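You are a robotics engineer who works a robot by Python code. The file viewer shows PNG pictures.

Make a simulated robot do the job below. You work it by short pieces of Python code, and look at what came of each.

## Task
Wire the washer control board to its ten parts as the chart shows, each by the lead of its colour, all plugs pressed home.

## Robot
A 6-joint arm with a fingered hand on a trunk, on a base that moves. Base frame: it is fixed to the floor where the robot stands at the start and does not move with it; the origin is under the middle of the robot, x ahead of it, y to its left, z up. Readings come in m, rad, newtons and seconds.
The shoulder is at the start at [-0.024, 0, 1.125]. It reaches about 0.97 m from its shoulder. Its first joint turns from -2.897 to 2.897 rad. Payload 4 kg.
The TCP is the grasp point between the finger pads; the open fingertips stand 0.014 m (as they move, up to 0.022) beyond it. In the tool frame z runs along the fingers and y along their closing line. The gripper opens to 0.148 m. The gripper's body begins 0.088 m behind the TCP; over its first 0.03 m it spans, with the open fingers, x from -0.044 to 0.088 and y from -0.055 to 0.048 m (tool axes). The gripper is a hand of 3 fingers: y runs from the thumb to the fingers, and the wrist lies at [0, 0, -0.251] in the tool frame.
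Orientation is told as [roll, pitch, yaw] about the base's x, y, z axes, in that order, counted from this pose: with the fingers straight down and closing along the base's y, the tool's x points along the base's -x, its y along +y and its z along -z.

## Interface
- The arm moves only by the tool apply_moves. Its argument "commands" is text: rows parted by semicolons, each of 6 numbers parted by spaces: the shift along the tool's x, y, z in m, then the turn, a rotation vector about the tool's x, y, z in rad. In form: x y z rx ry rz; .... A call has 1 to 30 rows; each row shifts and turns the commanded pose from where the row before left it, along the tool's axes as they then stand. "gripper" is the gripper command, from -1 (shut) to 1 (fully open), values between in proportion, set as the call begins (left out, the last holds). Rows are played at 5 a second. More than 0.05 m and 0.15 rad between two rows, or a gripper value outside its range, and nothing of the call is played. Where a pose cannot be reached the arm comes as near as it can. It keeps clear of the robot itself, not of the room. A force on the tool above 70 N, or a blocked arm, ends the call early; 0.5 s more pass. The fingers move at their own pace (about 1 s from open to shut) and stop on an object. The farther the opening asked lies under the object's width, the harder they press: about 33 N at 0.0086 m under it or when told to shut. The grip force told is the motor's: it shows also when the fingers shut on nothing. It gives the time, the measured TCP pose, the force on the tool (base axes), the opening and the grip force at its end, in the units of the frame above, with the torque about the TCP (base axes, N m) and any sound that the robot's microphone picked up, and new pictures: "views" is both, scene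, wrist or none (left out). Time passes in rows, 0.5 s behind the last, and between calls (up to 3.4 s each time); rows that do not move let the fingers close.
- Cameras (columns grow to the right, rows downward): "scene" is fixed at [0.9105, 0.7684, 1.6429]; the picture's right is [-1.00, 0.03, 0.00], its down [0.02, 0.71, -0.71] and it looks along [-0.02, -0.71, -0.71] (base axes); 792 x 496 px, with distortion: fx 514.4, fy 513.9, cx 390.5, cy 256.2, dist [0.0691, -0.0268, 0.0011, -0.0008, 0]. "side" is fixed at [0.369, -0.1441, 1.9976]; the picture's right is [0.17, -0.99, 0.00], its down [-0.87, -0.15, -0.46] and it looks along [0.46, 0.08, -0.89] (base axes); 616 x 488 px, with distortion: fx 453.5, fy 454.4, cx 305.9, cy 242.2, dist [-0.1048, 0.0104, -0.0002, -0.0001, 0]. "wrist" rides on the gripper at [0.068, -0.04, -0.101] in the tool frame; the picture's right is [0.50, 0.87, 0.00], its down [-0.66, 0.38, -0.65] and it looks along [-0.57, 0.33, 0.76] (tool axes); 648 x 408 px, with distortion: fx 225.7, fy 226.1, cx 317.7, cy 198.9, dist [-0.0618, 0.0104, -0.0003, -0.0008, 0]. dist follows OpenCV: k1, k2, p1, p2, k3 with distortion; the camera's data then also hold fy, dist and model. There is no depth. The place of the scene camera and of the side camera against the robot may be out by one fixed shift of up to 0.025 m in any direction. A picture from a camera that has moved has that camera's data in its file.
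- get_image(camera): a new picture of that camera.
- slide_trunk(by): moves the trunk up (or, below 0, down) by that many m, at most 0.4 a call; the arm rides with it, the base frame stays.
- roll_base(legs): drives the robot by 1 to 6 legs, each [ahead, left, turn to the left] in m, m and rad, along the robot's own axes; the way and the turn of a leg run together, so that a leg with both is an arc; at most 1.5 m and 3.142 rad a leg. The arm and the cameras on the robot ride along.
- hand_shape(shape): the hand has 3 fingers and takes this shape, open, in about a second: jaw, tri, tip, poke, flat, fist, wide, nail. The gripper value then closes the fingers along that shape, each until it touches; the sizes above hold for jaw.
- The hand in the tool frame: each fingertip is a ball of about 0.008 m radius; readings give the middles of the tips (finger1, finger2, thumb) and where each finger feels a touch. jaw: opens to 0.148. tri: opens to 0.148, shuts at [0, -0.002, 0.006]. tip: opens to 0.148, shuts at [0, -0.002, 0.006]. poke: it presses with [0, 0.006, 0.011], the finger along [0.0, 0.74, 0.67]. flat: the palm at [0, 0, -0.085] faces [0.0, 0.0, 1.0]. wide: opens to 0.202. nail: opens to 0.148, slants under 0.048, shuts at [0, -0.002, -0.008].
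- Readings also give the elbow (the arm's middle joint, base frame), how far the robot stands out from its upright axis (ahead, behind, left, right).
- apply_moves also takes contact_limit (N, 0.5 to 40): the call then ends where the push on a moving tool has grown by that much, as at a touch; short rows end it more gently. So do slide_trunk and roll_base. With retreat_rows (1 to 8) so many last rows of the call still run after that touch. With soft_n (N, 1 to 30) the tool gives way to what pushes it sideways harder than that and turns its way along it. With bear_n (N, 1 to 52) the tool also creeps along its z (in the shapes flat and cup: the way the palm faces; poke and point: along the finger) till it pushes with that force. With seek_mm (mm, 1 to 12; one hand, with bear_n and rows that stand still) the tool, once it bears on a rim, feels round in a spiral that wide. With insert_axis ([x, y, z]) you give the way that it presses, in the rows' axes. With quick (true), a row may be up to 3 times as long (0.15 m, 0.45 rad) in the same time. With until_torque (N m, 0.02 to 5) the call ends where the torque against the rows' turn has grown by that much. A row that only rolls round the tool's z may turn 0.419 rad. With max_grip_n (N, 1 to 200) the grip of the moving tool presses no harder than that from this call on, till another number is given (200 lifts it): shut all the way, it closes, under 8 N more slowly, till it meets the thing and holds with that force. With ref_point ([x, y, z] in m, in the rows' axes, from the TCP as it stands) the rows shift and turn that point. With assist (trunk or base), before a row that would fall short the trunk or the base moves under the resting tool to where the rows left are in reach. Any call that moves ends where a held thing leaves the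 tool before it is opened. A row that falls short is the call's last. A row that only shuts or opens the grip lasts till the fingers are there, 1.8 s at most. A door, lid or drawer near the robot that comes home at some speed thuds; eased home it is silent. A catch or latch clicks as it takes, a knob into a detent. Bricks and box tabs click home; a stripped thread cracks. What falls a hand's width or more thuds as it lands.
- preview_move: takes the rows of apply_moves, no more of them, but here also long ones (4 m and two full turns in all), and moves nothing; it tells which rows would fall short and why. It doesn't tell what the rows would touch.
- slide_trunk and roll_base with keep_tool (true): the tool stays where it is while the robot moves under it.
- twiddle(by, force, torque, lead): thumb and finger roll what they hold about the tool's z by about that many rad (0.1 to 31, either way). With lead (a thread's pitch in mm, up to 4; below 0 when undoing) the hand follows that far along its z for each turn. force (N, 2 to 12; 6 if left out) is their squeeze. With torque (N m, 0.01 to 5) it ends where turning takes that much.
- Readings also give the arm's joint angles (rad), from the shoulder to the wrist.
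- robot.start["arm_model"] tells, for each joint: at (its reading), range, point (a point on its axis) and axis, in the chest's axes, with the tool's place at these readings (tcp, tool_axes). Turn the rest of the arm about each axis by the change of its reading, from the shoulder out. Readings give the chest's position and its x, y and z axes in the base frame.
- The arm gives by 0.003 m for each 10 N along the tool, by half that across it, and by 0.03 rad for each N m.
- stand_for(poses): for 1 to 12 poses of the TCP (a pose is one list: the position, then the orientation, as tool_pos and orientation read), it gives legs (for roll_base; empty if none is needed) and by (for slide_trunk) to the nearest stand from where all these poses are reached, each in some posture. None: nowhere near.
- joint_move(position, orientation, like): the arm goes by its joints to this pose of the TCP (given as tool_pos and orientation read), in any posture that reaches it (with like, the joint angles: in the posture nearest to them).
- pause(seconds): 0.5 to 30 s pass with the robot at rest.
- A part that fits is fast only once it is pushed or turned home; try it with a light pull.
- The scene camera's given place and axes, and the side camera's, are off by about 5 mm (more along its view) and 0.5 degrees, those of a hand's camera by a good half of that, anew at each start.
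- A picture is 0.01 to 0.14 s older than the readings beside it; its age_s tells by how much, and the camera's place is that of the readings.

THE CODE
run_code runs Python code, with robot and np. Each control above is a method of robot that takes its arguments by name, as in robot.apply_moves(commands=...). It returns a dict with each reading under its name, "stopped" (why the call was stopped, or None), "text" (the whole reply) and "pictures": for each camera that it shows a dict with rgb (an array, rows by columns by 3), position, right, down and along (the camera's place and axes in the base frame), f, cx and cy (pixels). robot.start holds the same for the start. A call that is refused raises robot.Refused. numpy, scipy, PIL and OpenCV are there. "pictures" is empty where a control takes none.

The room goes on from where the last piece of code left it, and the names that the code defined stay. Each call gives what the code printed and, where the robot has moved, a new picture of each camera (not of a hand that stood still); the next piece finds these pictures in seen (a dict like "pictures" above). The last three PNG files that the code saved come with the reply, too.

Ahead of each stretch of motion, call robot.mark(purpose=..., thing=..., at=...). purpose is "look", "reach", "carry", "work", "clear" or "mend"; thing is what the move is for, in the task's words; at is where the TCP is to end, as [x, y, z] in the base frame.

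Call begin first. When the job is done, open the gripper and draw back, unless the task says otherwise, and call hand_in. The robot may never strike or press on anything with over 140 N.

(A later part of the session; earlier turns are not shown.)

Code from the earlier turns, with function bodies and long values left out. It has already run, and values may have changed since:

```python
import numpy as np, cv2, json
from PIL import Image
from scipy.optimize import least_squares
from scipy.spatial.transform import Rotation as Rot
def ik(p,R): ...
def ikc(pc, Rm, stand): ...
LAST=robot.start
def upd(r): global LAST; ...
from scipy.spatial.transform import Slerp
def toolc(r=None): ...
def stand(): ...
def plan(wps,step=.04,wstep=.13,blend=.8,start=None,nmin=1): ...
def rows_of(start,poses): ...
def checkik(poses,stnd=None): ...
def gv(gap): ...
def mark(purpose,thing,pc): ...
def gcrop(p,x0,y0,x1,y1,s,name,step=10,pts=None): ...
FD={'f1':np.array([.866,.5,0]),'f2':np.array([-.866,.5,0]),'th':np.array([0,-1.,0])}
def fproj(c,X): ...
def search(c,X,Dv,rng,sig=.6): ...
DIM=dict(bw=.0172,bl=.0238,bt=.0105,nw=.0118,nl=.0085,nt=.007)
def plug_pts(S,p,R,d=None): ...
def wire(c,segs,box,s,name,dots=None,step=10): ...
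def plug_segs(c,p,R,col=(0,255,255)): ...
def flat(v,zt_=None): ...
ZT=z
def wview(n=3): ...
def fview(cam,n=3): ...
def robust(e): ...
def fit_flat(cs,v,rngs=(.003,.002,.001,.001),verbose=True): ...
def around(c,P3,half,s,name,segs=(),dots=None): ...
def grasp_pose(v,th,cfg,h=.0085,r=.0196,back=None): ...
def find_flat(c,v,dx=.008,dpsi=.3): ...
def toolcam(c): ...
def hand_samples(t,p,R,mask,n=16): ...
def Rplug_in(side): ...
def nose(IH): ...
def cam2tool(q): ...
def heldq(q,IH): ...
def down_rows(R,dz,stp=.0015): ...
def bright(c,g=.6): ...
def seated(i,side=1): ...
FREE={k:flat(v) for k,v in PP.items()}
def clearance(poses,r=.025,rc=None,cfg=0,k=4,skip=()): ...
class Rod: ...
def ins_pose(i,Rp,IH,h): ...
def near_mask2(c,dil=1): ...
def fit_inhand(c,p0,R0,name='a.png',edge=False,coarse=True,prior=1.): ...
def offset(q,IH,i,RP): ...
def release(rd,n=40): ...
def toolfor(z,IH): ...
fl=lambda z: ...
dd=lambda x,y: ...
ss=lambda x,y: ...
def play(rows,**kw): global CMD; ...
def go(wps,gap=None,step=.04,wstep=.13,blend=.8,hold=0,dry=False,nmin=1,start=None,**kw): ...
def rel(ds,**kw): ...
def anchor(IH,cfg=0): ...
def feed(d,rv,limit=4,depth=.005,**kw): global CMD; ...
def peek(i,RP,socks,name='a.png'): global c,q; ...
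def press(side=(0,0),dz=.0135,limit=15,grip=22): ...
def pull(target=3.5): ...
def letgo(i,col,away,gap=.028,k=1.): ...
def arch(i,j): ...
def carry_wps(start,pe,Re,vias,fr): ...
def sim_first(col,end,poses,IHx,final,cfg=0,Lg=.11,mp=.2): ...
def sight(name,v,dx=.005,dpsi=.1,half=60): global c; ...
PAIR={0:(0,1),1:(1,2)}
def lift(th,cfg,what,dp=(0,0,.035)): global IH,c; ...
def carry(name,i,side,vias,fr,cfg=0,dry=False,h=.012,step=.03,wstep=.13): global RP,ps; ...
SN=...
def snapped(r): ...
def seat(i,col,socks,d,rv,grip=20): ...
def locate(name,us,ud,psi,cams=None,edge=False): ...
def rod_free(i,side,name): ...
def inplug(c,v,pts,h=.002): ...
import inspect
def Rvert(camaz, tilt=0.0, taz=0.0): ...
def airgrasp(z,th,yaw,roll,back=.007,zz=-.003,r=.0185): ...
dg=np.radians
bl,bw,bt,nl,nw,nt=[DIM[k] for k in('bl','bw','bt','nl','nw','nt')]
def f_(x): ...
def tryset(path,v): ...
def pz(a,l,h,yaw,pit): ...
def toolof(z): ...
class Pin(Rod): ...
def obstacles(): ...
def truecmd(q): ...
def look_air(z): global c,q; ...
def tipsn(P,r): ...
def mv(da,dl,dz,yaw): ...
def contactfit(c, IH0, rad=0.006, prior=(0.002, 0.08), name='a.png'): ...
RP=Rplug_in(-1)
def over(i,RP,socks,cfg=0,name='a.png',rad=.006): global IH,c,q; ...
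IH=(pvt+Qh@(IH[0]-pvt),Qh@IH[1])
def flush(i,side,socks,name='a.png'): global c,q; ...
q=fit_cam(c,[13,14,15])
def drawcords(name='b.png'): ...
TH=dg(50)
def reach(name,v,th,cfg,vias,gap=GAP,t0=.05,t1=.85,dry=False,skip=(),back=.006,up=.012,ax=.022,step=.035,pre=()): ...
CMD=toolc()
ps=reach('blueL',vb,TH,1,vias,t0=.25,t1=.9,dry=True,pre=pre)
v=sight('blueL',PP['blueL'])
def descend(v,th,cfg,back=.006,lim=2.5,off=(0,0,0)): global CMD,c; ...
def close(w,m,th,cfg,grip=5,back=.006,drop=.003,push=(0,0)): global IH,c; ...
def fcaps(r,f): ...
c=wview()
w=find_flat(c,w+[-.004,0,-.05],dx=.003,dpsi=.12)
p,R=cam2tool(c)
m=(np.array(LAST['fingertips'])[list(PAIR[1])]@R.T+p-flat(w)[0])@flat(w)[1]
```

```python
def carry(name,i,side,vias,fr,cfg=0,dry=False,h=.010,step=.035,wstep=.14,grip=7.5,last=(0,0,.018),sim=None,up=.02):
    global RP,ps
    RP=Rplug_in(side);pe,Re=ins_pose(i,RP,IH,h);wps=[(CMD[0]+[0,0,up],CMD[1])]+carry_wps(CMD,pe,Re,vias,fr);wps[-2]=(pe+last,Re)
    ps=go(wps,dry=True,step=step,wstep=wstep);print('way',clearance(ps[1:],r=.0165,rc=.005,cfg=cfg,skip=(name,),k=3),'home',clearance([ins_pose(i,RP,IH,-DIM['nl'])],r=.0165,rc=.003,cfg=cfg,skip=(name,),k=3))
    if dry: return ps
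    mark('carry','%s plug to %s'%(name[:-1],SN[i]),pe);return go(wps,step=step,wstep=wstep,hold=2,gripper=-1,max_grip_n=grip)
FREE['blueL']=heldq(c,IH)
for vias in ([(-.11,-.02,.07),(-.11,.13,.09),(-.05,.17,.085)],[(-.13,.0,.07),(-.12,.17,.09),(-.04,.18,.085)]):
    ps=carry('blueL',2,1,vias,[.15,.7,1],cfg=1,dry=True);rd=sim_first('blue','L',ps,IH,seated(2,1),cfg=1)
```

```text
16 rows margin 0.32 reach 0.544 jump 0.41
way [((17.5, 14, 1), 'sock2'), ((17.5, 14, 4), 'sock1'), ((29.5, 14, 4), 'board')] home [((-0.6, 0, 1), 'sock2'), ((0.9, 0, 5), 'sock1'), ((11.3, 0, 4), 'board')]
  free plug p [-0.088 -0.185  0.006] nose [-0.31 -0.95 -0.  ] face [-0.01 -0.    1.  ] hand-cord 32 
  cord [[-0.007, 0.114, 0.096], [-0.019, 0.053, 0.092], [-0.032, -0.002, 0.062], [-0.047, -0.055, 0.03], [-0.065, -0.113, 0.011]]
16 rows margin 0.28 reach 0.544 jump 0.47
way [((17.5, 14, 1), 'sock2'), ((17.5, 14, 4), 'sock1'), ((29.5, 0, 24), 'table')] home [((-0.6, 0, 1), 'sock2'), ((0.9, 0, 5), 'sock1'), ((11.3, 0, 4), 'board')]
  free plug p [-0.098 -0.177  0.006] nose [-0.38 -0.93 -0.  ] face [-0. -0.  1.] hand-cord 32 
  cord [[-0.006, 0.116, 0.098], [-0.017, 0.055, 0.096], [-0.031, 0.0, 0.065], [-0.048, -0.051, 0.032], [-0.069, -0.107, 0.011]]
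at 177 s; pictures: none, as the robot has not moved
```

```python
ps=carry('blueL',2,1,[(-.125,.0,.07),(-.115,.16,.09),(-.04,.175,.085)],[.15,.7,1],cfg=1,dry=True)
for p,R in ps: print(np.round(p,3),np.round(ikc(p,R,stand())[0][0],2))
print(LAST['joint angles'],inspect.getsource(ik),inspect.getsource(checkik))
```

```text
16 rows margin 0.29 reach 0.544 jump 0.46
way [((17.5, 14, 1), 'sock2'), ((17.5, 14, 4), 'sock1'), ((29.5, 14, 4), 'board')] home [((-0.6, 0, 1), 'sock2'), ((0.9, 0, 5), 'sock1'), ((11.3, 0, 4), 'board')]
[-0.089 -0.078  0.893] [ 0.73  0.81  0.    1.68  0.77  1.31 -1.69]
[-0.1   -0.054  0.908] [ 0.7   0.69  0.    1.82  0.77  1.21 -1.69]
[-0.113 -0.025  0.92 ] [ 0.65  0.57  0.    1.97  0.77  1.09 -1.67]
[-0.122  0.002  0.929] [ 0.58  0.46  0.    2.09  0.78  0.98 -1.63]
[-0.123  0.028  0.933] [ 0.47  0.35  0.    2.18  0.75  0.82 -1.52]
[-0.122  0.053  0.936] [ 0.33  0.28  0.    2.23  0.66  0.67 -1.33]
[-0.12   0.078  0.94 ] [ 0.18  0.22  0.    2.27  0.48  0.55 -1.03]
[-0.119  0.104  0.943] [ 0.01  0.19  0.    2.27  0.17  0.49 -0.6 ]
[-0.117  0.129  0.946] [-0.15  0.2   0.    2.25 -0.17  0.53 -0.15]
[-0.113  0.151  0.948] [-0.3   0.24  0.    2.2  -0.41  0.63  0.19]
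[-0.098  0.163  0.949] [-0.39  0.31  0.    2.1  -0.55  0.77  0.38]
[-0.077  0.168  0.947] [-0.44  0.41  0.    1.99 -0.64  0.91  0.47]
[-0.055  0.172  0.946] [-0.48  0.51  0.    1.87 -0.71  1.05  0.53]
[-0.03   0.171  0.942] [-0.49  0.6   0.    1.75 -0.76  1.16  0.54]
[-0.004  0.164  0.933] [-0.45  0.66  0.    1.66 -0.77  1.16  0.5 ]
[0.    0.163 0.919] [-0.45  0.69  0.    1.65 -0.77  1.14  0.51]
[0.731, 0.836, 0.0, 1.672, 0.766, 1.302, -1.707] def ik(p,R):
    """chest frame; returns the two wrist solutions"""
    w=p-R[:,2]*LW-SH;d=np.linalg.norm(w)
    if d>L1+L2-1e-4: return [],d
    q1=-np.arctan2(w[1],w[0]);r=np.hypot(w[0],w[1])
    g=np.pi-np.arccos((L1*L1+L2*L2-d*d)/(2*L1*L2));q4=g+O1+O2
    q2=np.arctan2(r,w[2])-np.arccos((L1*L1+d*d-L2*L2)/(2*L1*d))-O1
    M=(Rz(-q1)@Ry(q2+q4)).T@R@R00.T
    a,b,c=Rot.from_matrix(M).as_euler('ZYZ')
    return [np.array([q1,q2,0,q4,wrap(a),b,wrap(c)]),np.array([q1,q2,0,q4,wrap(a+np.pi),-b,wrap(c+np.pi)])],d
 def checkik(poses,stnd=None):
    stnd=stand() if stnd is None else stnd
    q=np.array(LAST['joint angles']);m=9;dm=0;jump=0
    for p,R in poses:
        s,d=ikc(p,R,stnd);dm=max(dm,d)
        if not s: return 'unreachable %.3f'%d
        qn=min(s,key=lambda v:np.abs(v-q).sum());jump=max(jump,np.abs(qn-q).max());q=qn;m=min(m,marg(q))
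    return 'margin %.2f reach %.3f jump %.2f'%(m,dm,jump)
at 177 s; pictures: none, as the robot has not moved
```

```python
r=carry('blueL',2,1,[(-.125,.0,.07),(-.115,.16,.09),(-.04,.175,.085)],[.2,.7,1],cfg=1);FREE.pop('blueL')
d,rv=over(2,RP,[1,2,3,4],cfg=1)
```

```text
15 rows margin 0.29 reach 0.544 jump 0.49
way [((17.5, 13, 1), 'sock2'), ((17.5, 13, 4), 'sock1'), ((29.5, 13, 4), 'board')] home [((-0.6, 0, 1), 'sock2'), ((0.9, 0, 5), 'sock1'), ((11.3, 0, 4), 'board')]
17 rows margin 0.29 reach 0.544 jump 0.49
t 180.2 tcp [-0.0012  0.1616  0.92  ] F [ 0.6 -0.1  0.2] gap 0.0153 grip 5.5 |  | 
    tips [[0.0043, 0.0021, 0.0043], [-0.0155, 0.0089, 0.005], [-0.0002, -0.0167, 0.0055]] touch [[-0.0017, -0.0005, 0.007], [-0.0121, 0.0038, 0.0051], [-0.0033, -0.0109, 0.0048]]
    off command mm [-1.2 -1.2  0.9]
in hand: theta 55.6 tips [[2.2, 0.8, 13.5], [-6.3, -15.1, 2.8], [-3.0, 14.5, 0.8]] n 64 rms 0.74 moved [ 0.3 -0.4 -0.7] [0.13 0.1  0.  ]
cam fit mm [-0.628   0.9832  0.5208] rot [ 0.0012 -0.0014  0.001 ] n 104 rms 0.81
nose - slot mm [-1.2 -0.  10.7] plug rot [-0.095 -0.002 -0.122]
at 180 s; pictures: scene, wrist, side, a.png
```

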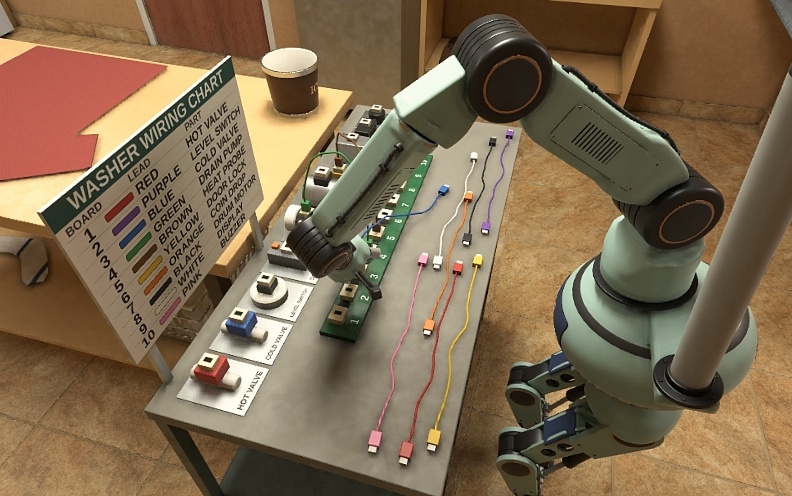

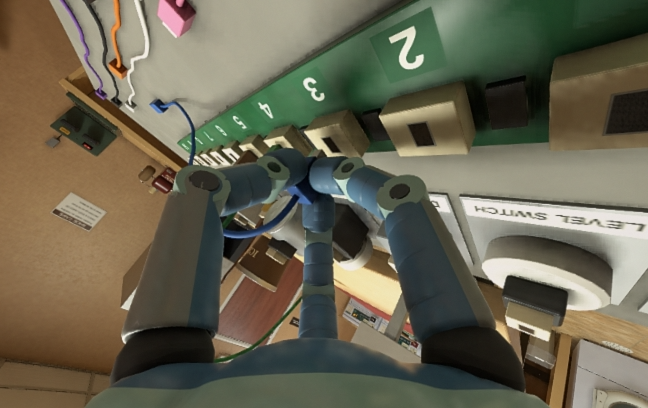

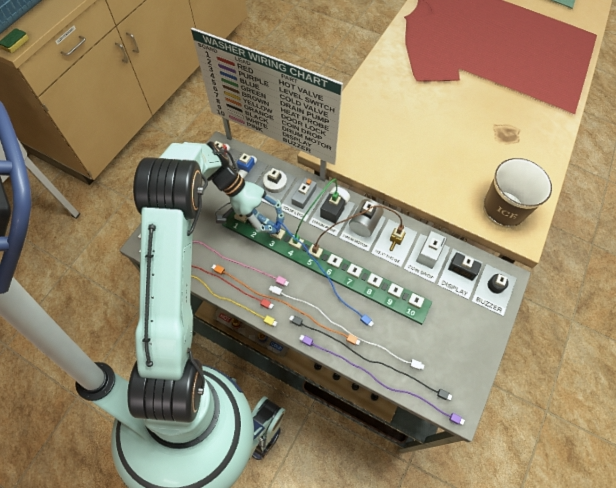

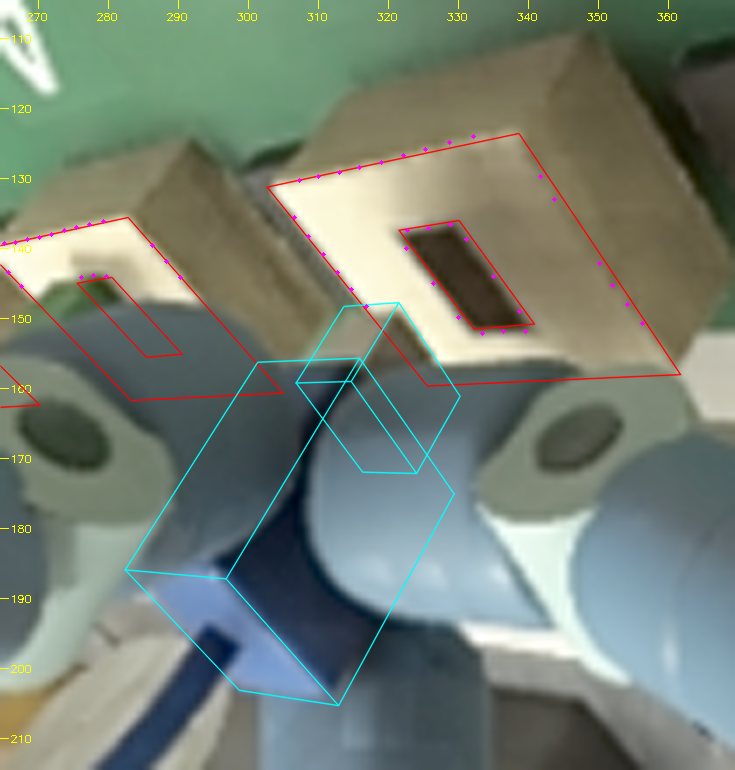

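```python
t=toolcam(c);t2=dict(t);t2['rgb']=bright(t,.6);box=(275,135,345,215)
mk=near_mask2(c);a1=gcrop(t2,*box,9,None);t3=dict(t2);t3['rgb']=(t2['rgb']*(1-.5*mk[...,None])).astype(np.uint8)
IHb=contactfit(c,IH,rad=.0066,prior=(.002,.1),name=None)
Image.fromarray(np.hstack([a1,wire(t3,plug_segs(t,*IHb),box,9,None)])).save('a.png');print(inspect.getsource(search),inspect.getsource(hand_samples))
```

```text
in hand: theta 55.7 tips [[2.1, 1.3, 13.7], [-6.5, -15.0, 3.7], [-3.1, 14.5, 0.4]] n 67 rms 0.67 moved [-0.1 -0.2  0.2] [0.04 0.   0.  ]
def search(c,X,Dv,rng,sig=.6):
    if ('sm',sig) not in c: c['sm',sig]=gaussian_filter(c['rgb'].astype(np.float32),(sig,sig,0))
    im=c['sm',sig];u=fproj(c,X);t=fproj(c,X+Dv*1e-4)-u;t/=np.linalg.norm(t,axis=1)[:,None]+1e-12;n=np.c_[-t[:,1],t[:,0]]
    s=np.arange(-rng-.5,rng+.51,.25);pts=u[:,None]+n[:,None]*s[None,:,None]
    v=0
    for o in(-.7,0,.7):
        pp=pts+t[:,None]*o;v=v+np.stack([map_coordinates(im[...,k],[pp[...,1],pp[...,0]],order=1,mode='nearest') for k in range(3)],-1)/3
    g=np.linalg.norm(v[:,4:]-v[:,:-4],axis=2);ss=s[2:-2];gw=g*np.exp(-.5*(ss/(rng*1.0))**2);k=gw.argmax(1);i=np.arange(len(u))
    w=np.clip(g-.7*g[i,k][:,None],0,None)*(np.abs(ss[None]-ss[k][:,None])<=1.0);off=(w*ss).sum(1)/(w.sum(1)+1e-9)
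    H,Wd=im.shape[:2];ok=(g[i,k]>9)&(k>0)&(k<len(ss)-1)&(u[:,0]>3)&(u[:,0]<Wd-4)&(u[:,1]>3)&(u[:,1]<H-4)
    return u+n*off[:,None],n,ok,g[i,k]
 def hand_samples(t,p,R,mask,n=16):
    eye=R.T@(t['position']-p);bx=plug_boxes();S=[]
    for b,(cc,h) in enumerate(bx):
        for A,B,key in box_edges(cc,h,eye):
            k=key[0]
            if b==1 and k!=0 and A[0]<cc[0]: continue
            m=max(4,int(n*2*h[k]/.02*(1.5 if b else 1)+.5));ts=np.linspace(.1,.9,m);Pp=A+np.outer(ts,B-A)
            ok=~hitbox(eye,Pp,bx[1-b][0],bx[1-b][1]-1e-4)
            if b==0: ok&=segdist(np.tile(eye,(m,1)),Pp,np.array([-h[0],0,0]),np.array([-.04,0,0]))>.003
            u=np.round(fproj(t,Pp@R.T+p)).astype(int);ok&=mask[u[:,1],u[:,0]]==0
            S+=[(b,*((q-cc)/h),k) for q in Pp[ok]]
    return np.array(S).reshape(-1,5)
at 180 s; pictures: a.png
```

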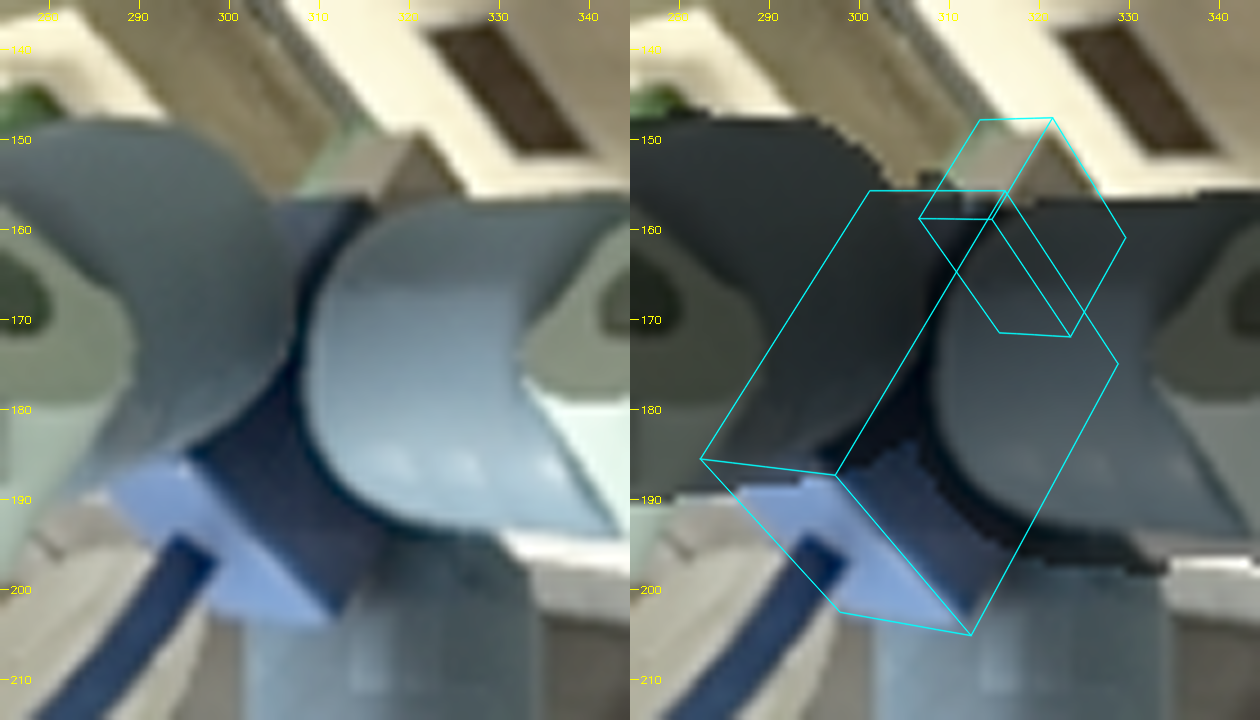

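```python
def touchres(p_,R_,cfg):
    # the pinching fingers press along the plug's width
    o=[]
    for k in PAIR[cfg]:
        tc=LAST['touch'][k] if LAST.get('touch') else None
        n=None if tc is None else (np.array(tc)-LAST['fingertips'][k])@R_
        o+=[0,0] if n is None or abs(n[1])<.75*np.linalg.norm(n) else [n[0]/.0008,n[2]/.0008]
    return np.array(o)
def cornerfit(c,IH0,cfg,keys,um,rad=.0064):
    t=toolcam(c);tp=np.array(LAST['fingertips']);hb=np.array([bl,bw,bt])/2
    Xm=np.array([[k[1]*bl/2,k[2]*bw/2,k[3]*bt/2] if k[0]=='b' else [bl/2+nl,k[2]*nw/2,k[3]*nt/2] for k in keys]);P_=lambda x:(IH0[0]+x[:3],IH0[1]@Rot.from_rotvec(x[3:]).as_matrix())
    def f_(x):
        p_,R_=P_(x);dd_=np.linalg.norm(np.maximum(np.abs((tp-p_)@R_)-hb,0),axis=1)
        return np.r_[((fproj(t,Xm@R_.T+p_)-um)/.8).ravel(),(dd_-rad)/.0007,touchres(p_,R_,cfg),x[3:]/.2]
    o=least_squares(f_,np.zeros(6),x_scale=[1e-3]*3+[.05]*3);p_,R_=P_(o.x);print(np.round(o.fun,1),np.round(o.x,4),'theta %.1f'%np.degrees(np.arcsin(R_[2,0])),np.round((tp-p_)@R_*1e3,1).tolist());return p_,R_
IHc=cornerfit(c,IH,1,[('b',-1,1,1),('b',-1,-1,1),('b',-1,-1,-1),('n',1,1,1),('n',1,1,-1),('b',1,1,1)],np.array([(295.3,184.8),(312.3,204.3),(298,202.3),(320.8,148.6),(314.5,149.5),(315.7,156.3)]))
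d2,rv2=offset(q,IHc,2,RP)
```

```text
[ 0.4  0.3 -0.3  0.6  0.5  1.3  1.3 -0.1 -0.3 -0.1  0.  -1.2  2.   0.6 -1.1  0.6  0.2 -0.8  0.9 -0.3  0.  -0.3] [-0.0001 -0.      0.0003 -0.0534  0.005  -0.0576] theta 56.3 [[2.0, 0.3, 13.8], [-5.6, -15.5, 2.2], [-4.0, 14.3, 1.8]]
nose - slot mm [ 0.  -0.5 10.7] plug rot [-0.103 -0.057 -0.066]
at 180 s; pictures: none, as the robot has not moved
```

```python
CFG=1
def contactfit(c,IH0,rad=.0063,prior=(.002,.08),name='a.png'):
    # edge fit in the wrist picture, with the three tips held on the plug's faces
    t=toolcam(c);mask=near_mask2(c);tp=np.array(LAST['fingertips']);hb=np.array([bl,bw,bt])/2;rads=np.full(3,rad);sg=np.full(3,.0005);k=[k for k in range(3) if k not in PAIR[CFG]][0];rads[k]+=.0008;sg[k]=.0009
    P_=lambda x:(IH0[0]+x[:3],IH0[1]@Rot.from_rotvec(x[3:]).as_matrix());x=np.zeros(6)
    def con(y):
        p_,R_=P_(y);m=(tp-p_)@R_;a,b=PAIR[CFG];return np.r_[(np.linalg.norm(np.maximum(np.abs(m)-hb,0),axis=1)-rads)/sg,touchres(p_,R_,CFG),(m[a,2]-m[b,2])/.001]
    for rg in(2.5,1.8,1.3,1.3):
        S=hand_samples(t,*P_(x),mask);Xp,Dv=plug_pts(S,*P_(x));u,n,ok,g_=search(t,Xp,Dv,rg);S,u,n=S[ok],u[ok],n[ok]
        o=least_squares(lambda y:np.r_[robust(((fproj(t,plug_pts(S,*P_(y))[0])-u)*n).sum(1)/.9),con(y),y[:3]/prior[0],y[3:]/prior[1]],x,x_scale=[1e-3]*3+[.05]*3);x=o.x
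    p_,R_=P_(x);print('in hand: theta %.1f'%np.degrees(np.arcsin(R_[2,0])),'tips',np.round((tp-p_)@R_*1e3,1).tolist(),'n',len(S),'rms %.2f'%np.sqrt(np.mean(o.fun**2)),'moved',np.round(x[:3]*1e3,1),np.round(x[3:],2))
    if name:
        t2=dict(t);t2['rgb']=bright(t,.7);wire(t2,plug_segs(t,p_,R_),(275,135,365,220),8,name,dots=u)
    return p_,R_
IH=contactfit(c,IHc,name=None);d,rv=offset(q,IH,2,RP)
def press2(d,rv,grip=27,extra=.0095,limit=25):
    # square the plug while the grip tightens, then one short push
    p,R=CMD;Q=Rot.from_rotvec(-np.clip(rv,-.06,.06)*.6).as_matrix();pv=p+R@nose(IH);P1=(pv+Q@(p-pv)-[0,0,.001],Q@R)
    s0,ps=plan([P1],step=.002,wstep=.03,start=CMD,nmin=2)
    return play(rows_of(s0,ps)+down_rows(P1[1],DIM['nl']+d[2]+extra-.001,.0043),gripper=-1,max_grip_n=grip,contact_limit=limit)
def seat(i,col,socks,d,rv,grip=27):
    global IH
    mark('work','%s plug into %s'%(col,SN[i]),toolc()[0]-[0,0,d[2]+.009])
    r=feed(d,rv);d,rv=over(i,RP,socks,name='a.png')
    if d[2]>-.0005 or np.abs(d[:2]).max()>.003: print('NOT ENTERED?');return False
    r=press2(d,rv,grip);ok=snapped(r);d,rv=peek(i,RP,socks,'b.png')
    if not ok: print('NO SNAP');return False
    r=pull(3.5);return r.get('mean force',r['wrist_force'])[2]<-1.5
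ok=seat(2,'blue',[1,2,3,4],d,rv);print(ok)
```

```text
in hand: theta 55.4 tips [[1.7, 0.4, 14.4], [-6.3, -15.0, 2.8], [-4.0, 14.7, 2.7]] n 63 rms 0.48 moved [-0.4  0.1  0.8] [-0.01 -0.01  0.02]
nose - slot mm [-0.1 -0.9 10.3] plug rot [-0.089 -0.034 -0.055]
t 182.1 tcp [0.0004 0.1626 0.9096] F [-0.8  1.1  0.1] gap 0.016 grip 6.9 | stopped in row 7: the force on the tool changed by as much as was aske | 
    tips [[0.0032, 0.0004, 0.0037], [-0.0155, 0.0089, 0.005], [-0.0002, -0.0167, 0.0055]] touch [[0.0021, -0.0008, 0.0115], [-0.0124, 0.0034, 0.0051], [-0.0015, -0.0111, 0.005]]
    off command mm [0. 0. 0.]
in hand: theta 55.4 tips [[0.4, 1.6, 13.7], [-6.3, -14.9, 3.3], [-3.9, 14.9, 3.1]] n 73 rms 0.50 moved [-0.4 -0.1  0.2] [0.   0.   0.01]
cam fit mm [-1.0513  1.4569  0.1262] rot [-0.0001  0.0012  0.0007] n 50 rms 0.87
nose - slot mm [-0.1  0.2  0.1] plug rot [-0.002  0.009 -0.005]
NOT ENTERED?
False
at 182 s; pictures: scene, wrist, side, a.png
```

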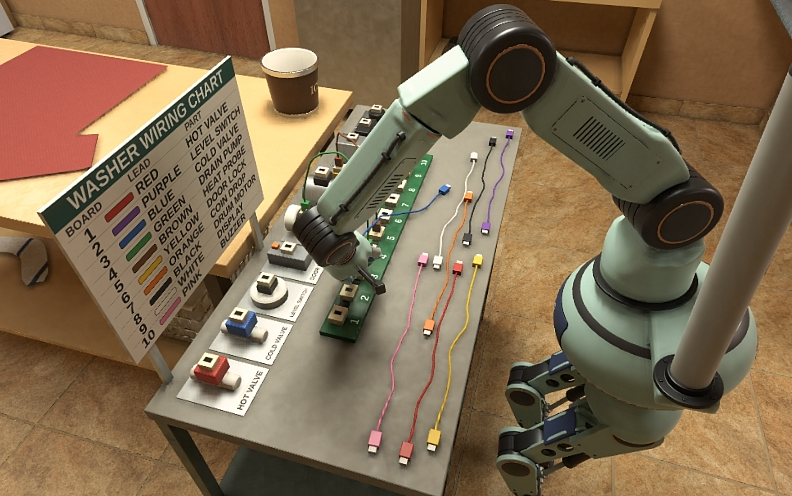

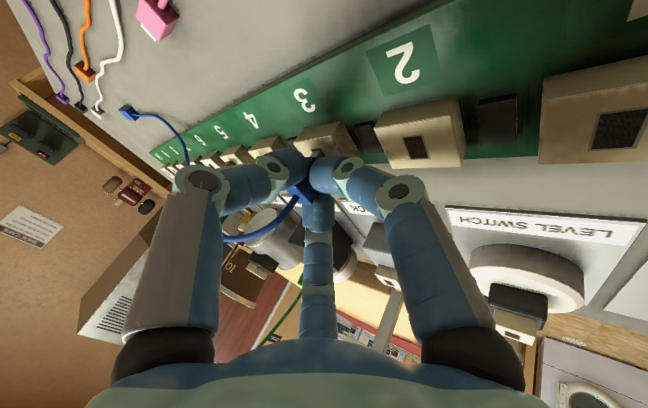

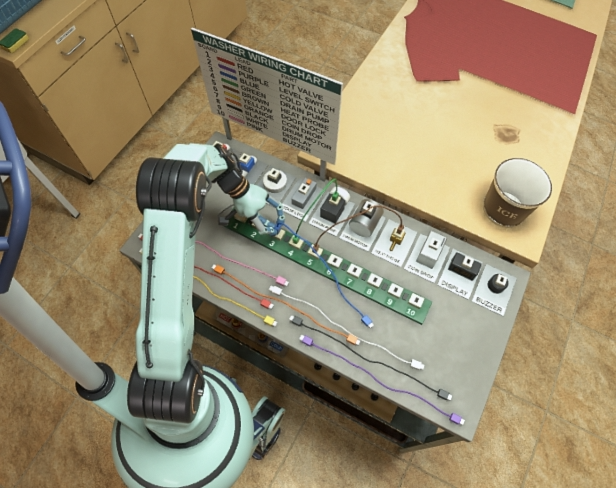

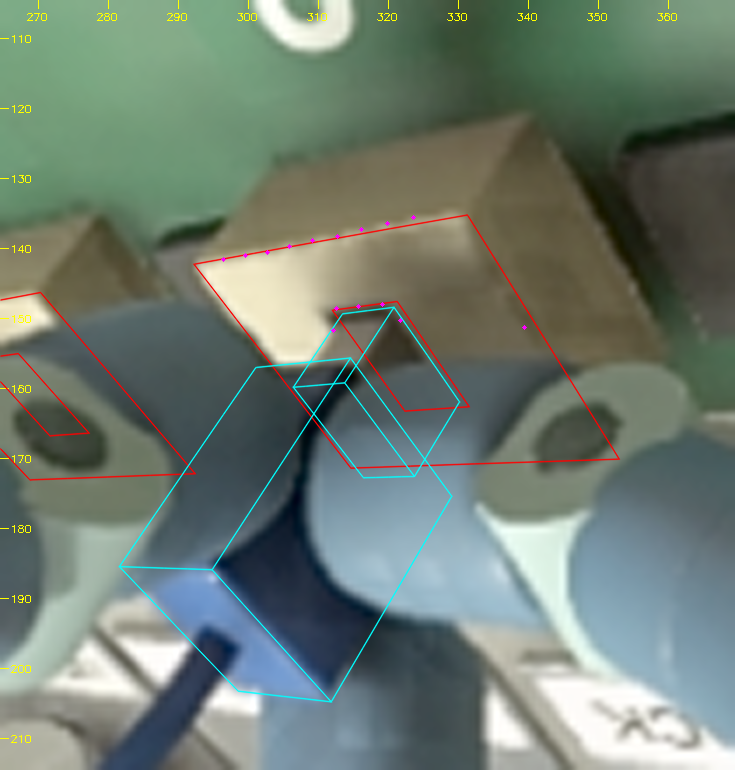

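```python
r=rel([[-.0003,-.0007,-.0008],[0,0,-.0015],[0,0,-.0015],[0,0,0]]);d,rv=over(2,RP,[1,2,3,4])
```

```text
t 183.2 tcp [-0.0005  0.1612  0.9076] F [-0.1  2.6  5.5] gap 0.0159 grip 7.1 |  | 
    tips [[0.0037, 0.0003, 0.0038], [-0.0155, 0.0089, 0.005], [-0.0002, -0.0167, 0.0055]] touch [[0.0022, -0.0008, 0.0119], [-0.0122, 0.0038, 0.005], [-0.0018, -0.011, 0.0051]]
    off command mm [-0.6 -0.8  1.8]
in hand: theta 56.8 tips [[0.8, 2.0, 14.8], [-5.1, -15.0, 3.9], [-4.2, 14.8, 3.9]] n 63 rms 0.58 moved [-0.9 -0.3  0. ] [-0.    0.02 -0.05]
cam fit mm [-0.1842  1.2169  0.7029] rot [-0.0008  0.0003  0.0007] n 46 rms 0.82
nose - slot mm [ 0.2 -1.3 -1.1] plug rot [-0.023 -0.041 -0.001]
at 183 s; pictures: scene, wrist, side, a.png
```

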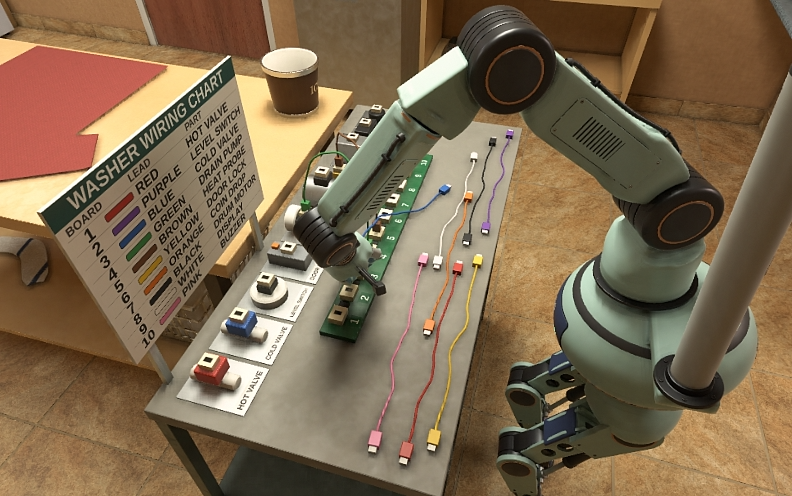

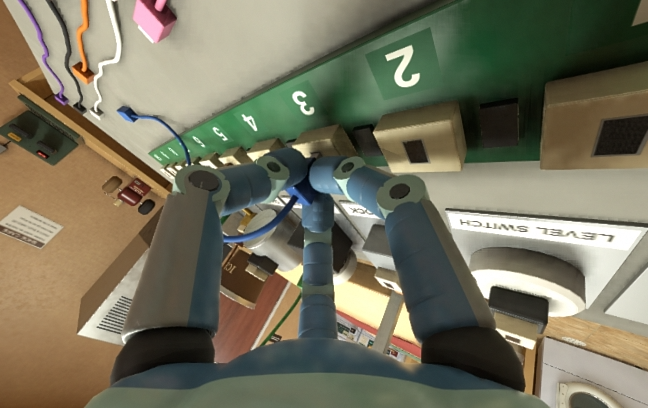

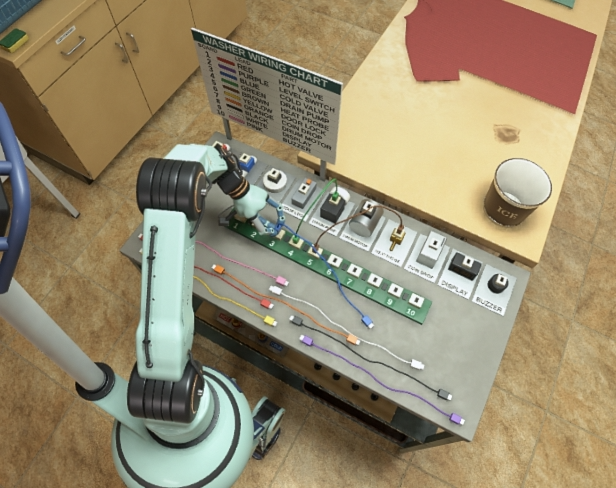

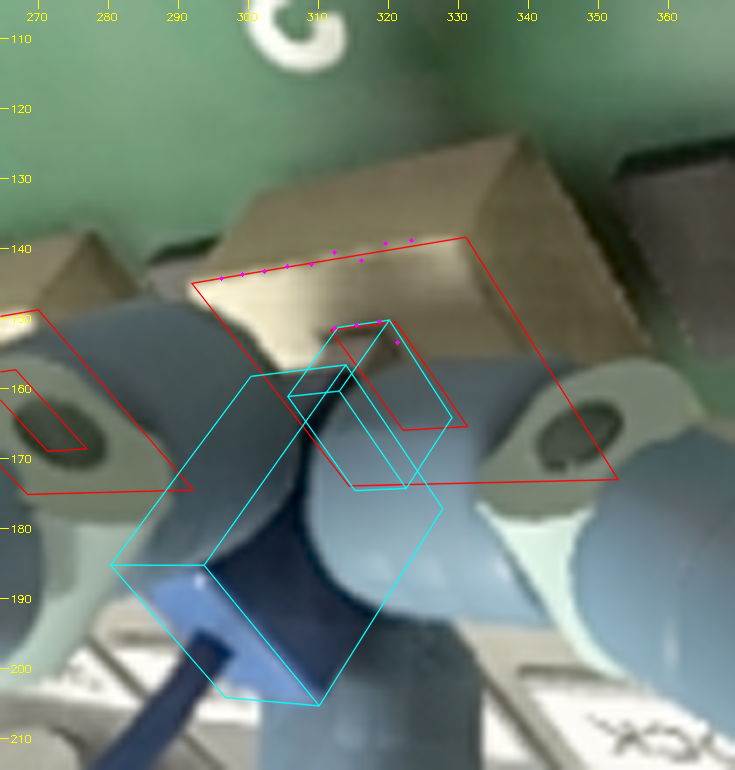

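```python
r=press2((0,0,-.0013-.003),np.zeros(3));ok=snapped(r);d,rv=peek(2,RP,[1,2,3,4],'b.png')
if ok: r=pull(3.5)
```

```text
t 184.9 tcp [-0.0014  0.1616  0.8937] F [-2.5  2.9  5. ] gap 0.0123 grip 22.7 |  | 
    off command mm [-1.5 -0.3  2.5]
nose - slot mm [  0.6  -1.3 -16.1] plug rot [-0.023 -0.044 -0.002]
at 185 s; pictures: scene, wrist, side, b.png
```

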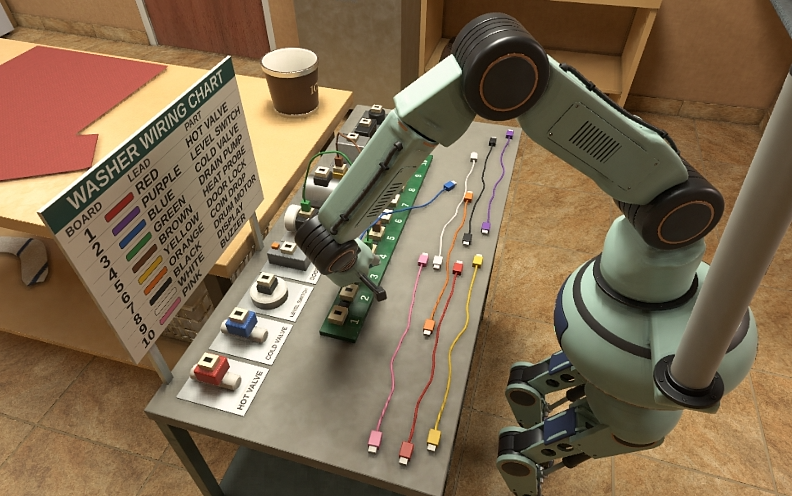

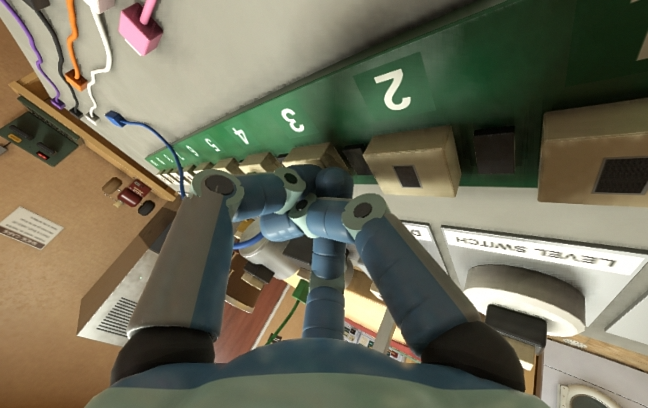

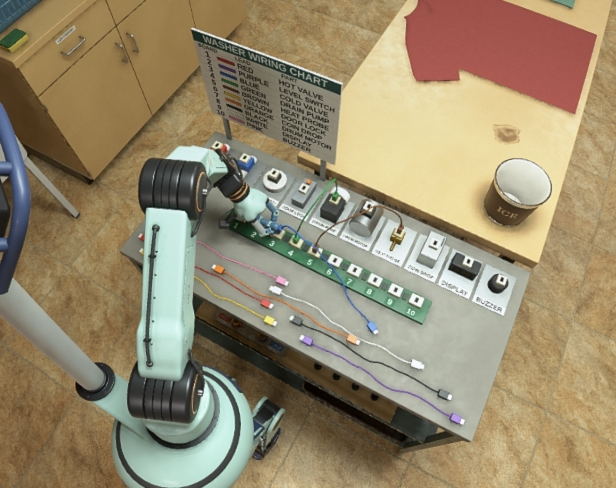

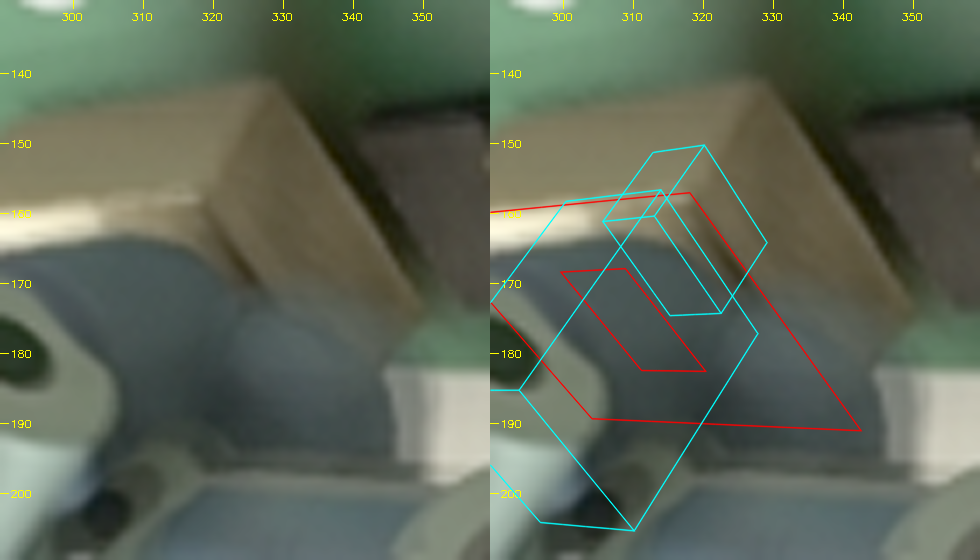

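```python
print(LAST['fingertips']);sc=fview('scene');dc=fview('side')
gcrop(sc,330,175,460,295,7,'a.png');gcrop(dc,260,200,390,340,7,'b.png');q2=dict(c);q2['rgb']=bright(c,.6);gcrop(q2,150,120,400,330,4,'c.png',step=50)
```

```text
[[-0.0213, -0.0119, -0.0197], [0.0053, 0.0049, -0.0061], [0.0, -0.0037, -0.0021]]
at 187 s; pictures: a.png, b.png, c.png
```

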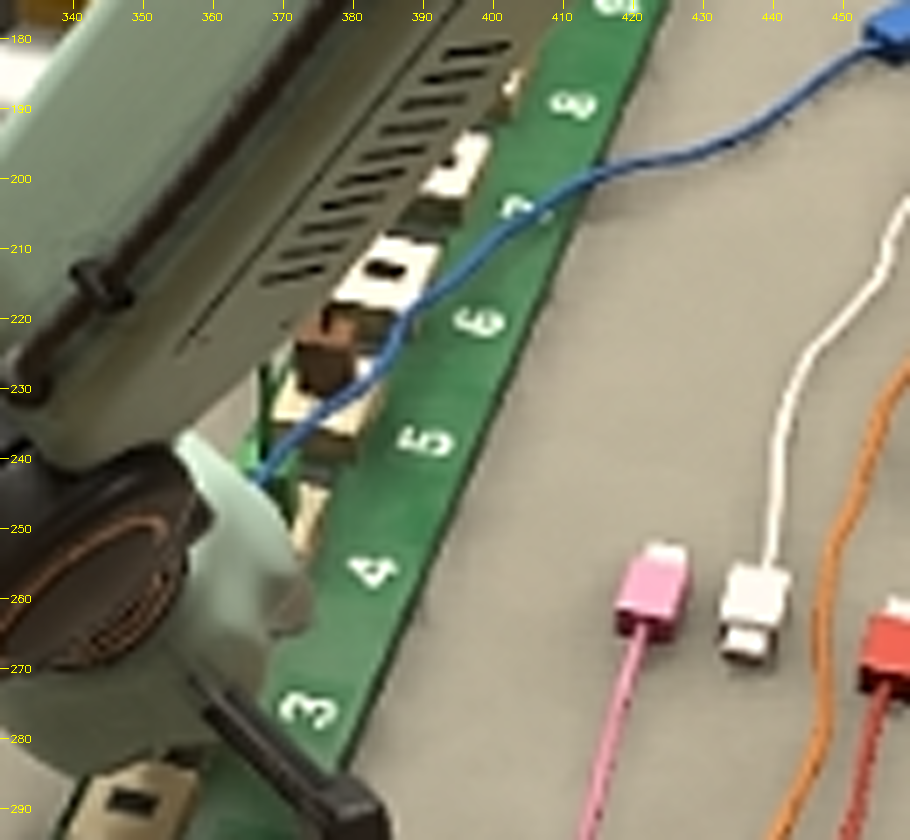

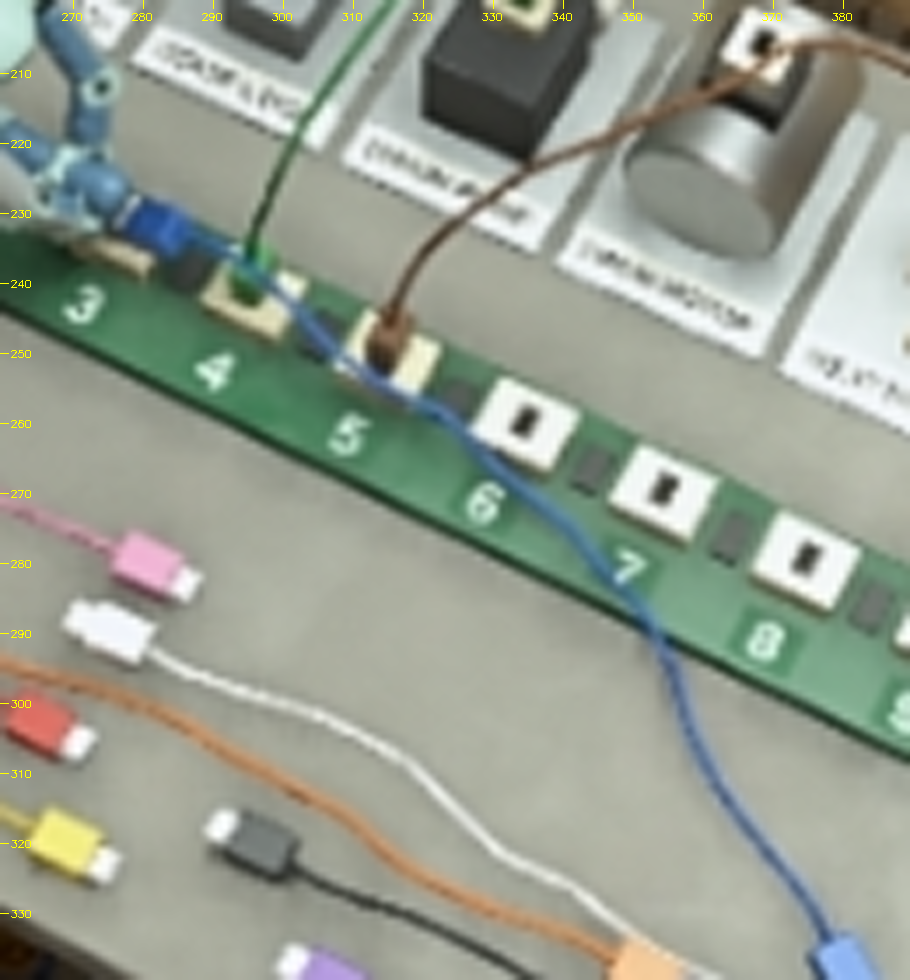

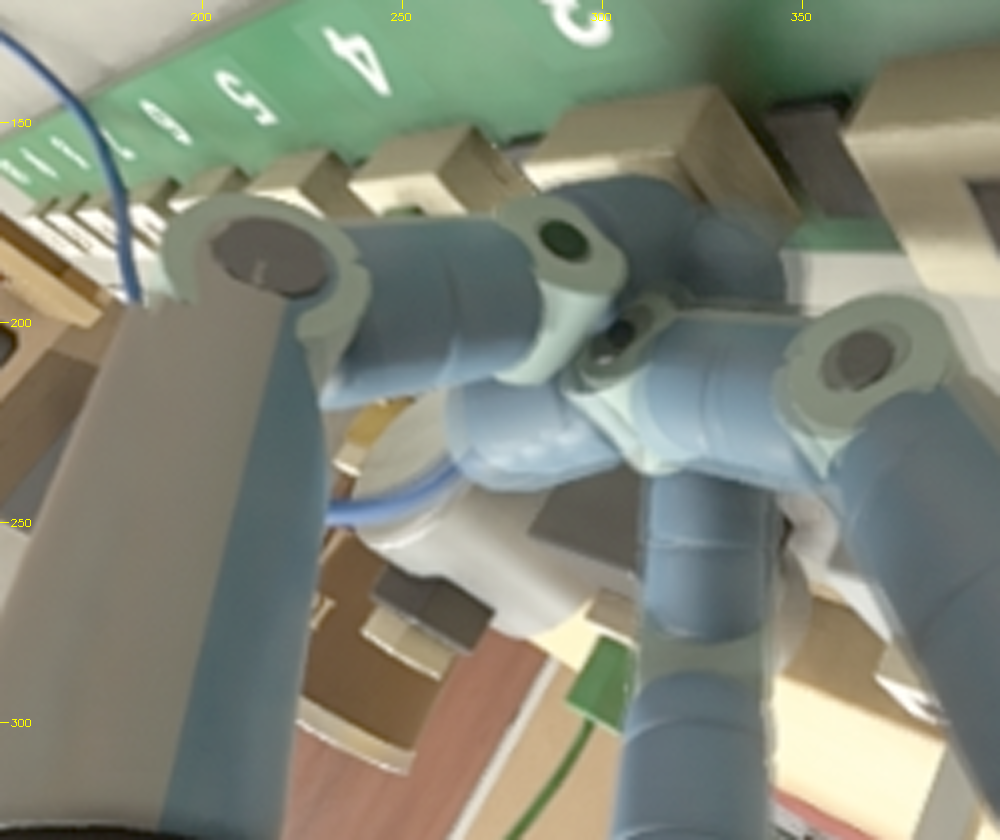

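```python
CMD=toolc();p,R=CMD;Rv=Rvert(dg(170),dg(15),dg(120));sl=Slerp([0,1],Rot.from_matrix([R,Rv]))
wps=[(p+[0,.004,.016],R),(p+[-.012,.03,.05],sl(.5).as_matrix()),(np.array([-.035,.215,ZT+.11]),Rv)]
ps=go(wps,dry=True,step=.025);print(clearance(ps[-1:],r=.082,k=4))
mark('mend','blue plug that slipped out',wps[-1][0]);r=go(wps,gap=.03,step=.025,hold=1)
cj=wview();print(LAST['fingertips'])
```

```text
6 rows margin 0.65 reach 0.534 jump 0.14
[((64.1, 0, 0), 'board'), ((66.3, 0, 0), 'sock0'), ((74.7, 0, 0), 'table'), ((88.5, 0, 0), 'sock1')]
7 rows margin 0.65 reach 0.534 jump 0.14
t 189.4 tcp [-0.0355  0.2144  0.9681] F [ 0.2 -0.5 -0.6] gap 0.0305 grip 0.0 |  | 
    off command mm [-0.5 -0.6 -1.7]
[[0.0197, 0.0117, 0.0063], [-0.0201, 0.0112, 0.0066], [-0.0005, -0.0235, 0.0061]]
at 189 s; pictures: scene, wrist, side
```

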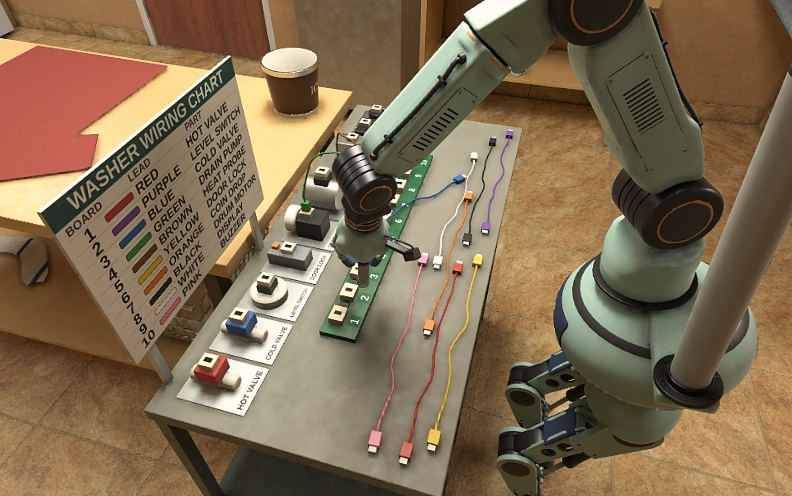

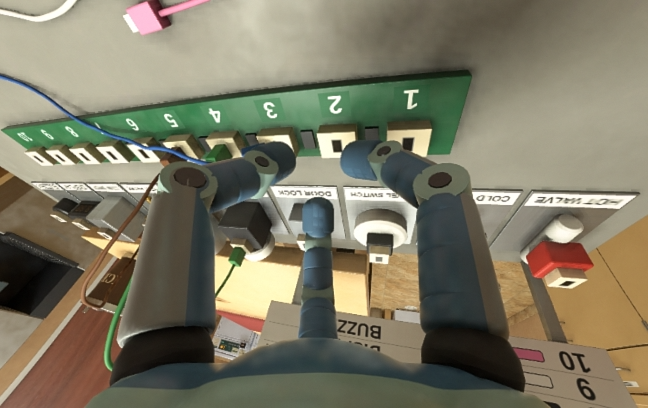

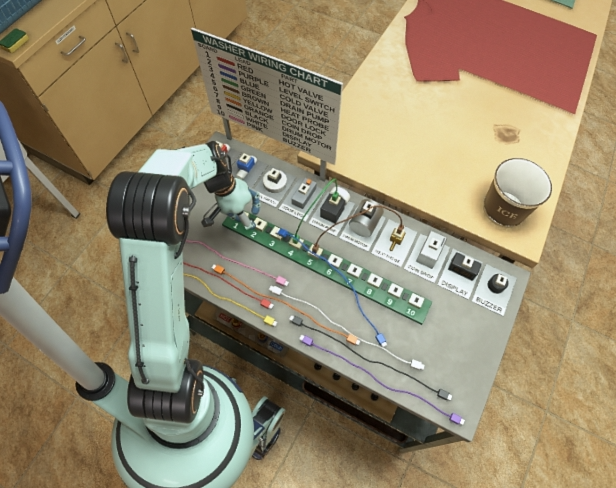

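```python
r=upd(robot.hand_shape(shape='nail'));print(r['fingertips'],r['finger_gap'])
CN={}
for g in(.028,.016):
    r=rel([[0,0,0]],gripper=gv(g));CN[g]=wview();print(g,r['fingertips'],r['finger_gap'])
Image.fromarray(np.hstack([gcrop(k,150,110,490,340,2,None,50) for k in(cj,CN[.028],CN[.016])])).save('a.png')
```

```text
[[0.0699, 0.0394, 0.0059], [-0.0708, 0.0397, 0.0064], [0.0005, -0.0819, 0.0058]] 0.1405
t 193.0 tcp [-0.0357  0.2145  0.9679] F [-0.  -0.1 -0.1] gap 0.0284 grip 0.0 |  | 
    off command mm [-0.7 -0.5 -1.9]
0.028 [[0.0188, 0.0106, -0.0081], [-0.0196, 0.0107, -0.0079], [-0.0005, -0.0219, -0.0082]] 0.0284
t 194.2 tcp [-0.0357  0.2145  0.9679] F [ 0.2 -0.   0.1] gap 0.0156 grip 0.0 |  | 
    off command mm [-0.7 -0.5 -1.9]
0.016 [[0.012, 0.007, -0.009], [-0.0125, 0.0072, -0.0089], [0.0, -0.0162, -0.0078]] 0.0156
at 194 s; pictures: scene, wrist, side
```

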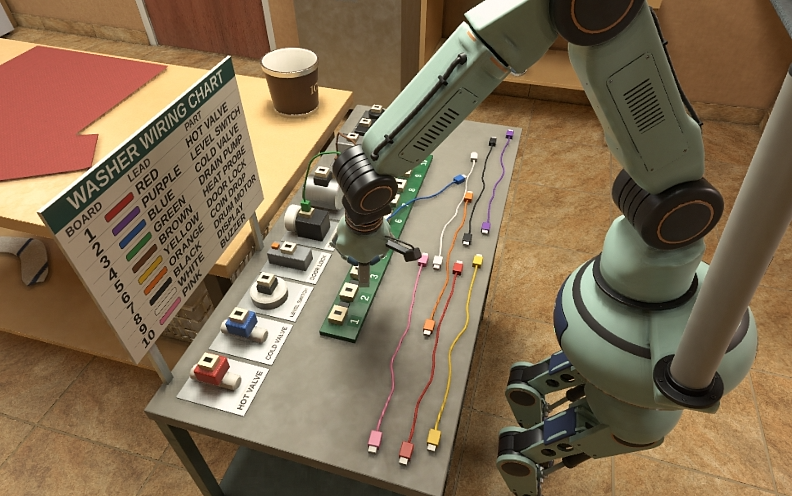

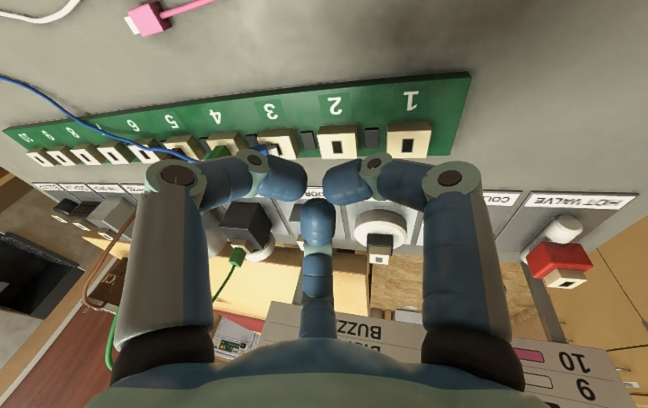

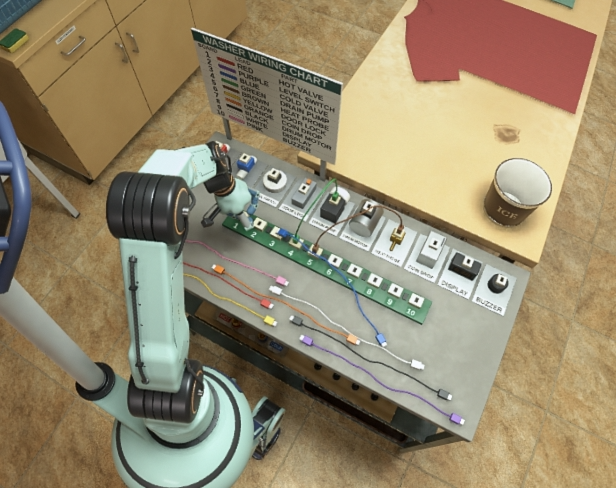

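View a.png

```text
The path a.png is not an absolute path, it should start with `/`. Maybe you meant /a.png?
```

```python
import os;print(os.getcwd())
Image.fromarray(np.vstack([gcrop(k,140,130,340,230,5,None,20) for k in(cj,CN[.028],CN[.016])])).save('b.png')
```

```text
/workdir/runs/start0
at 194 s; pictures: b.png
```

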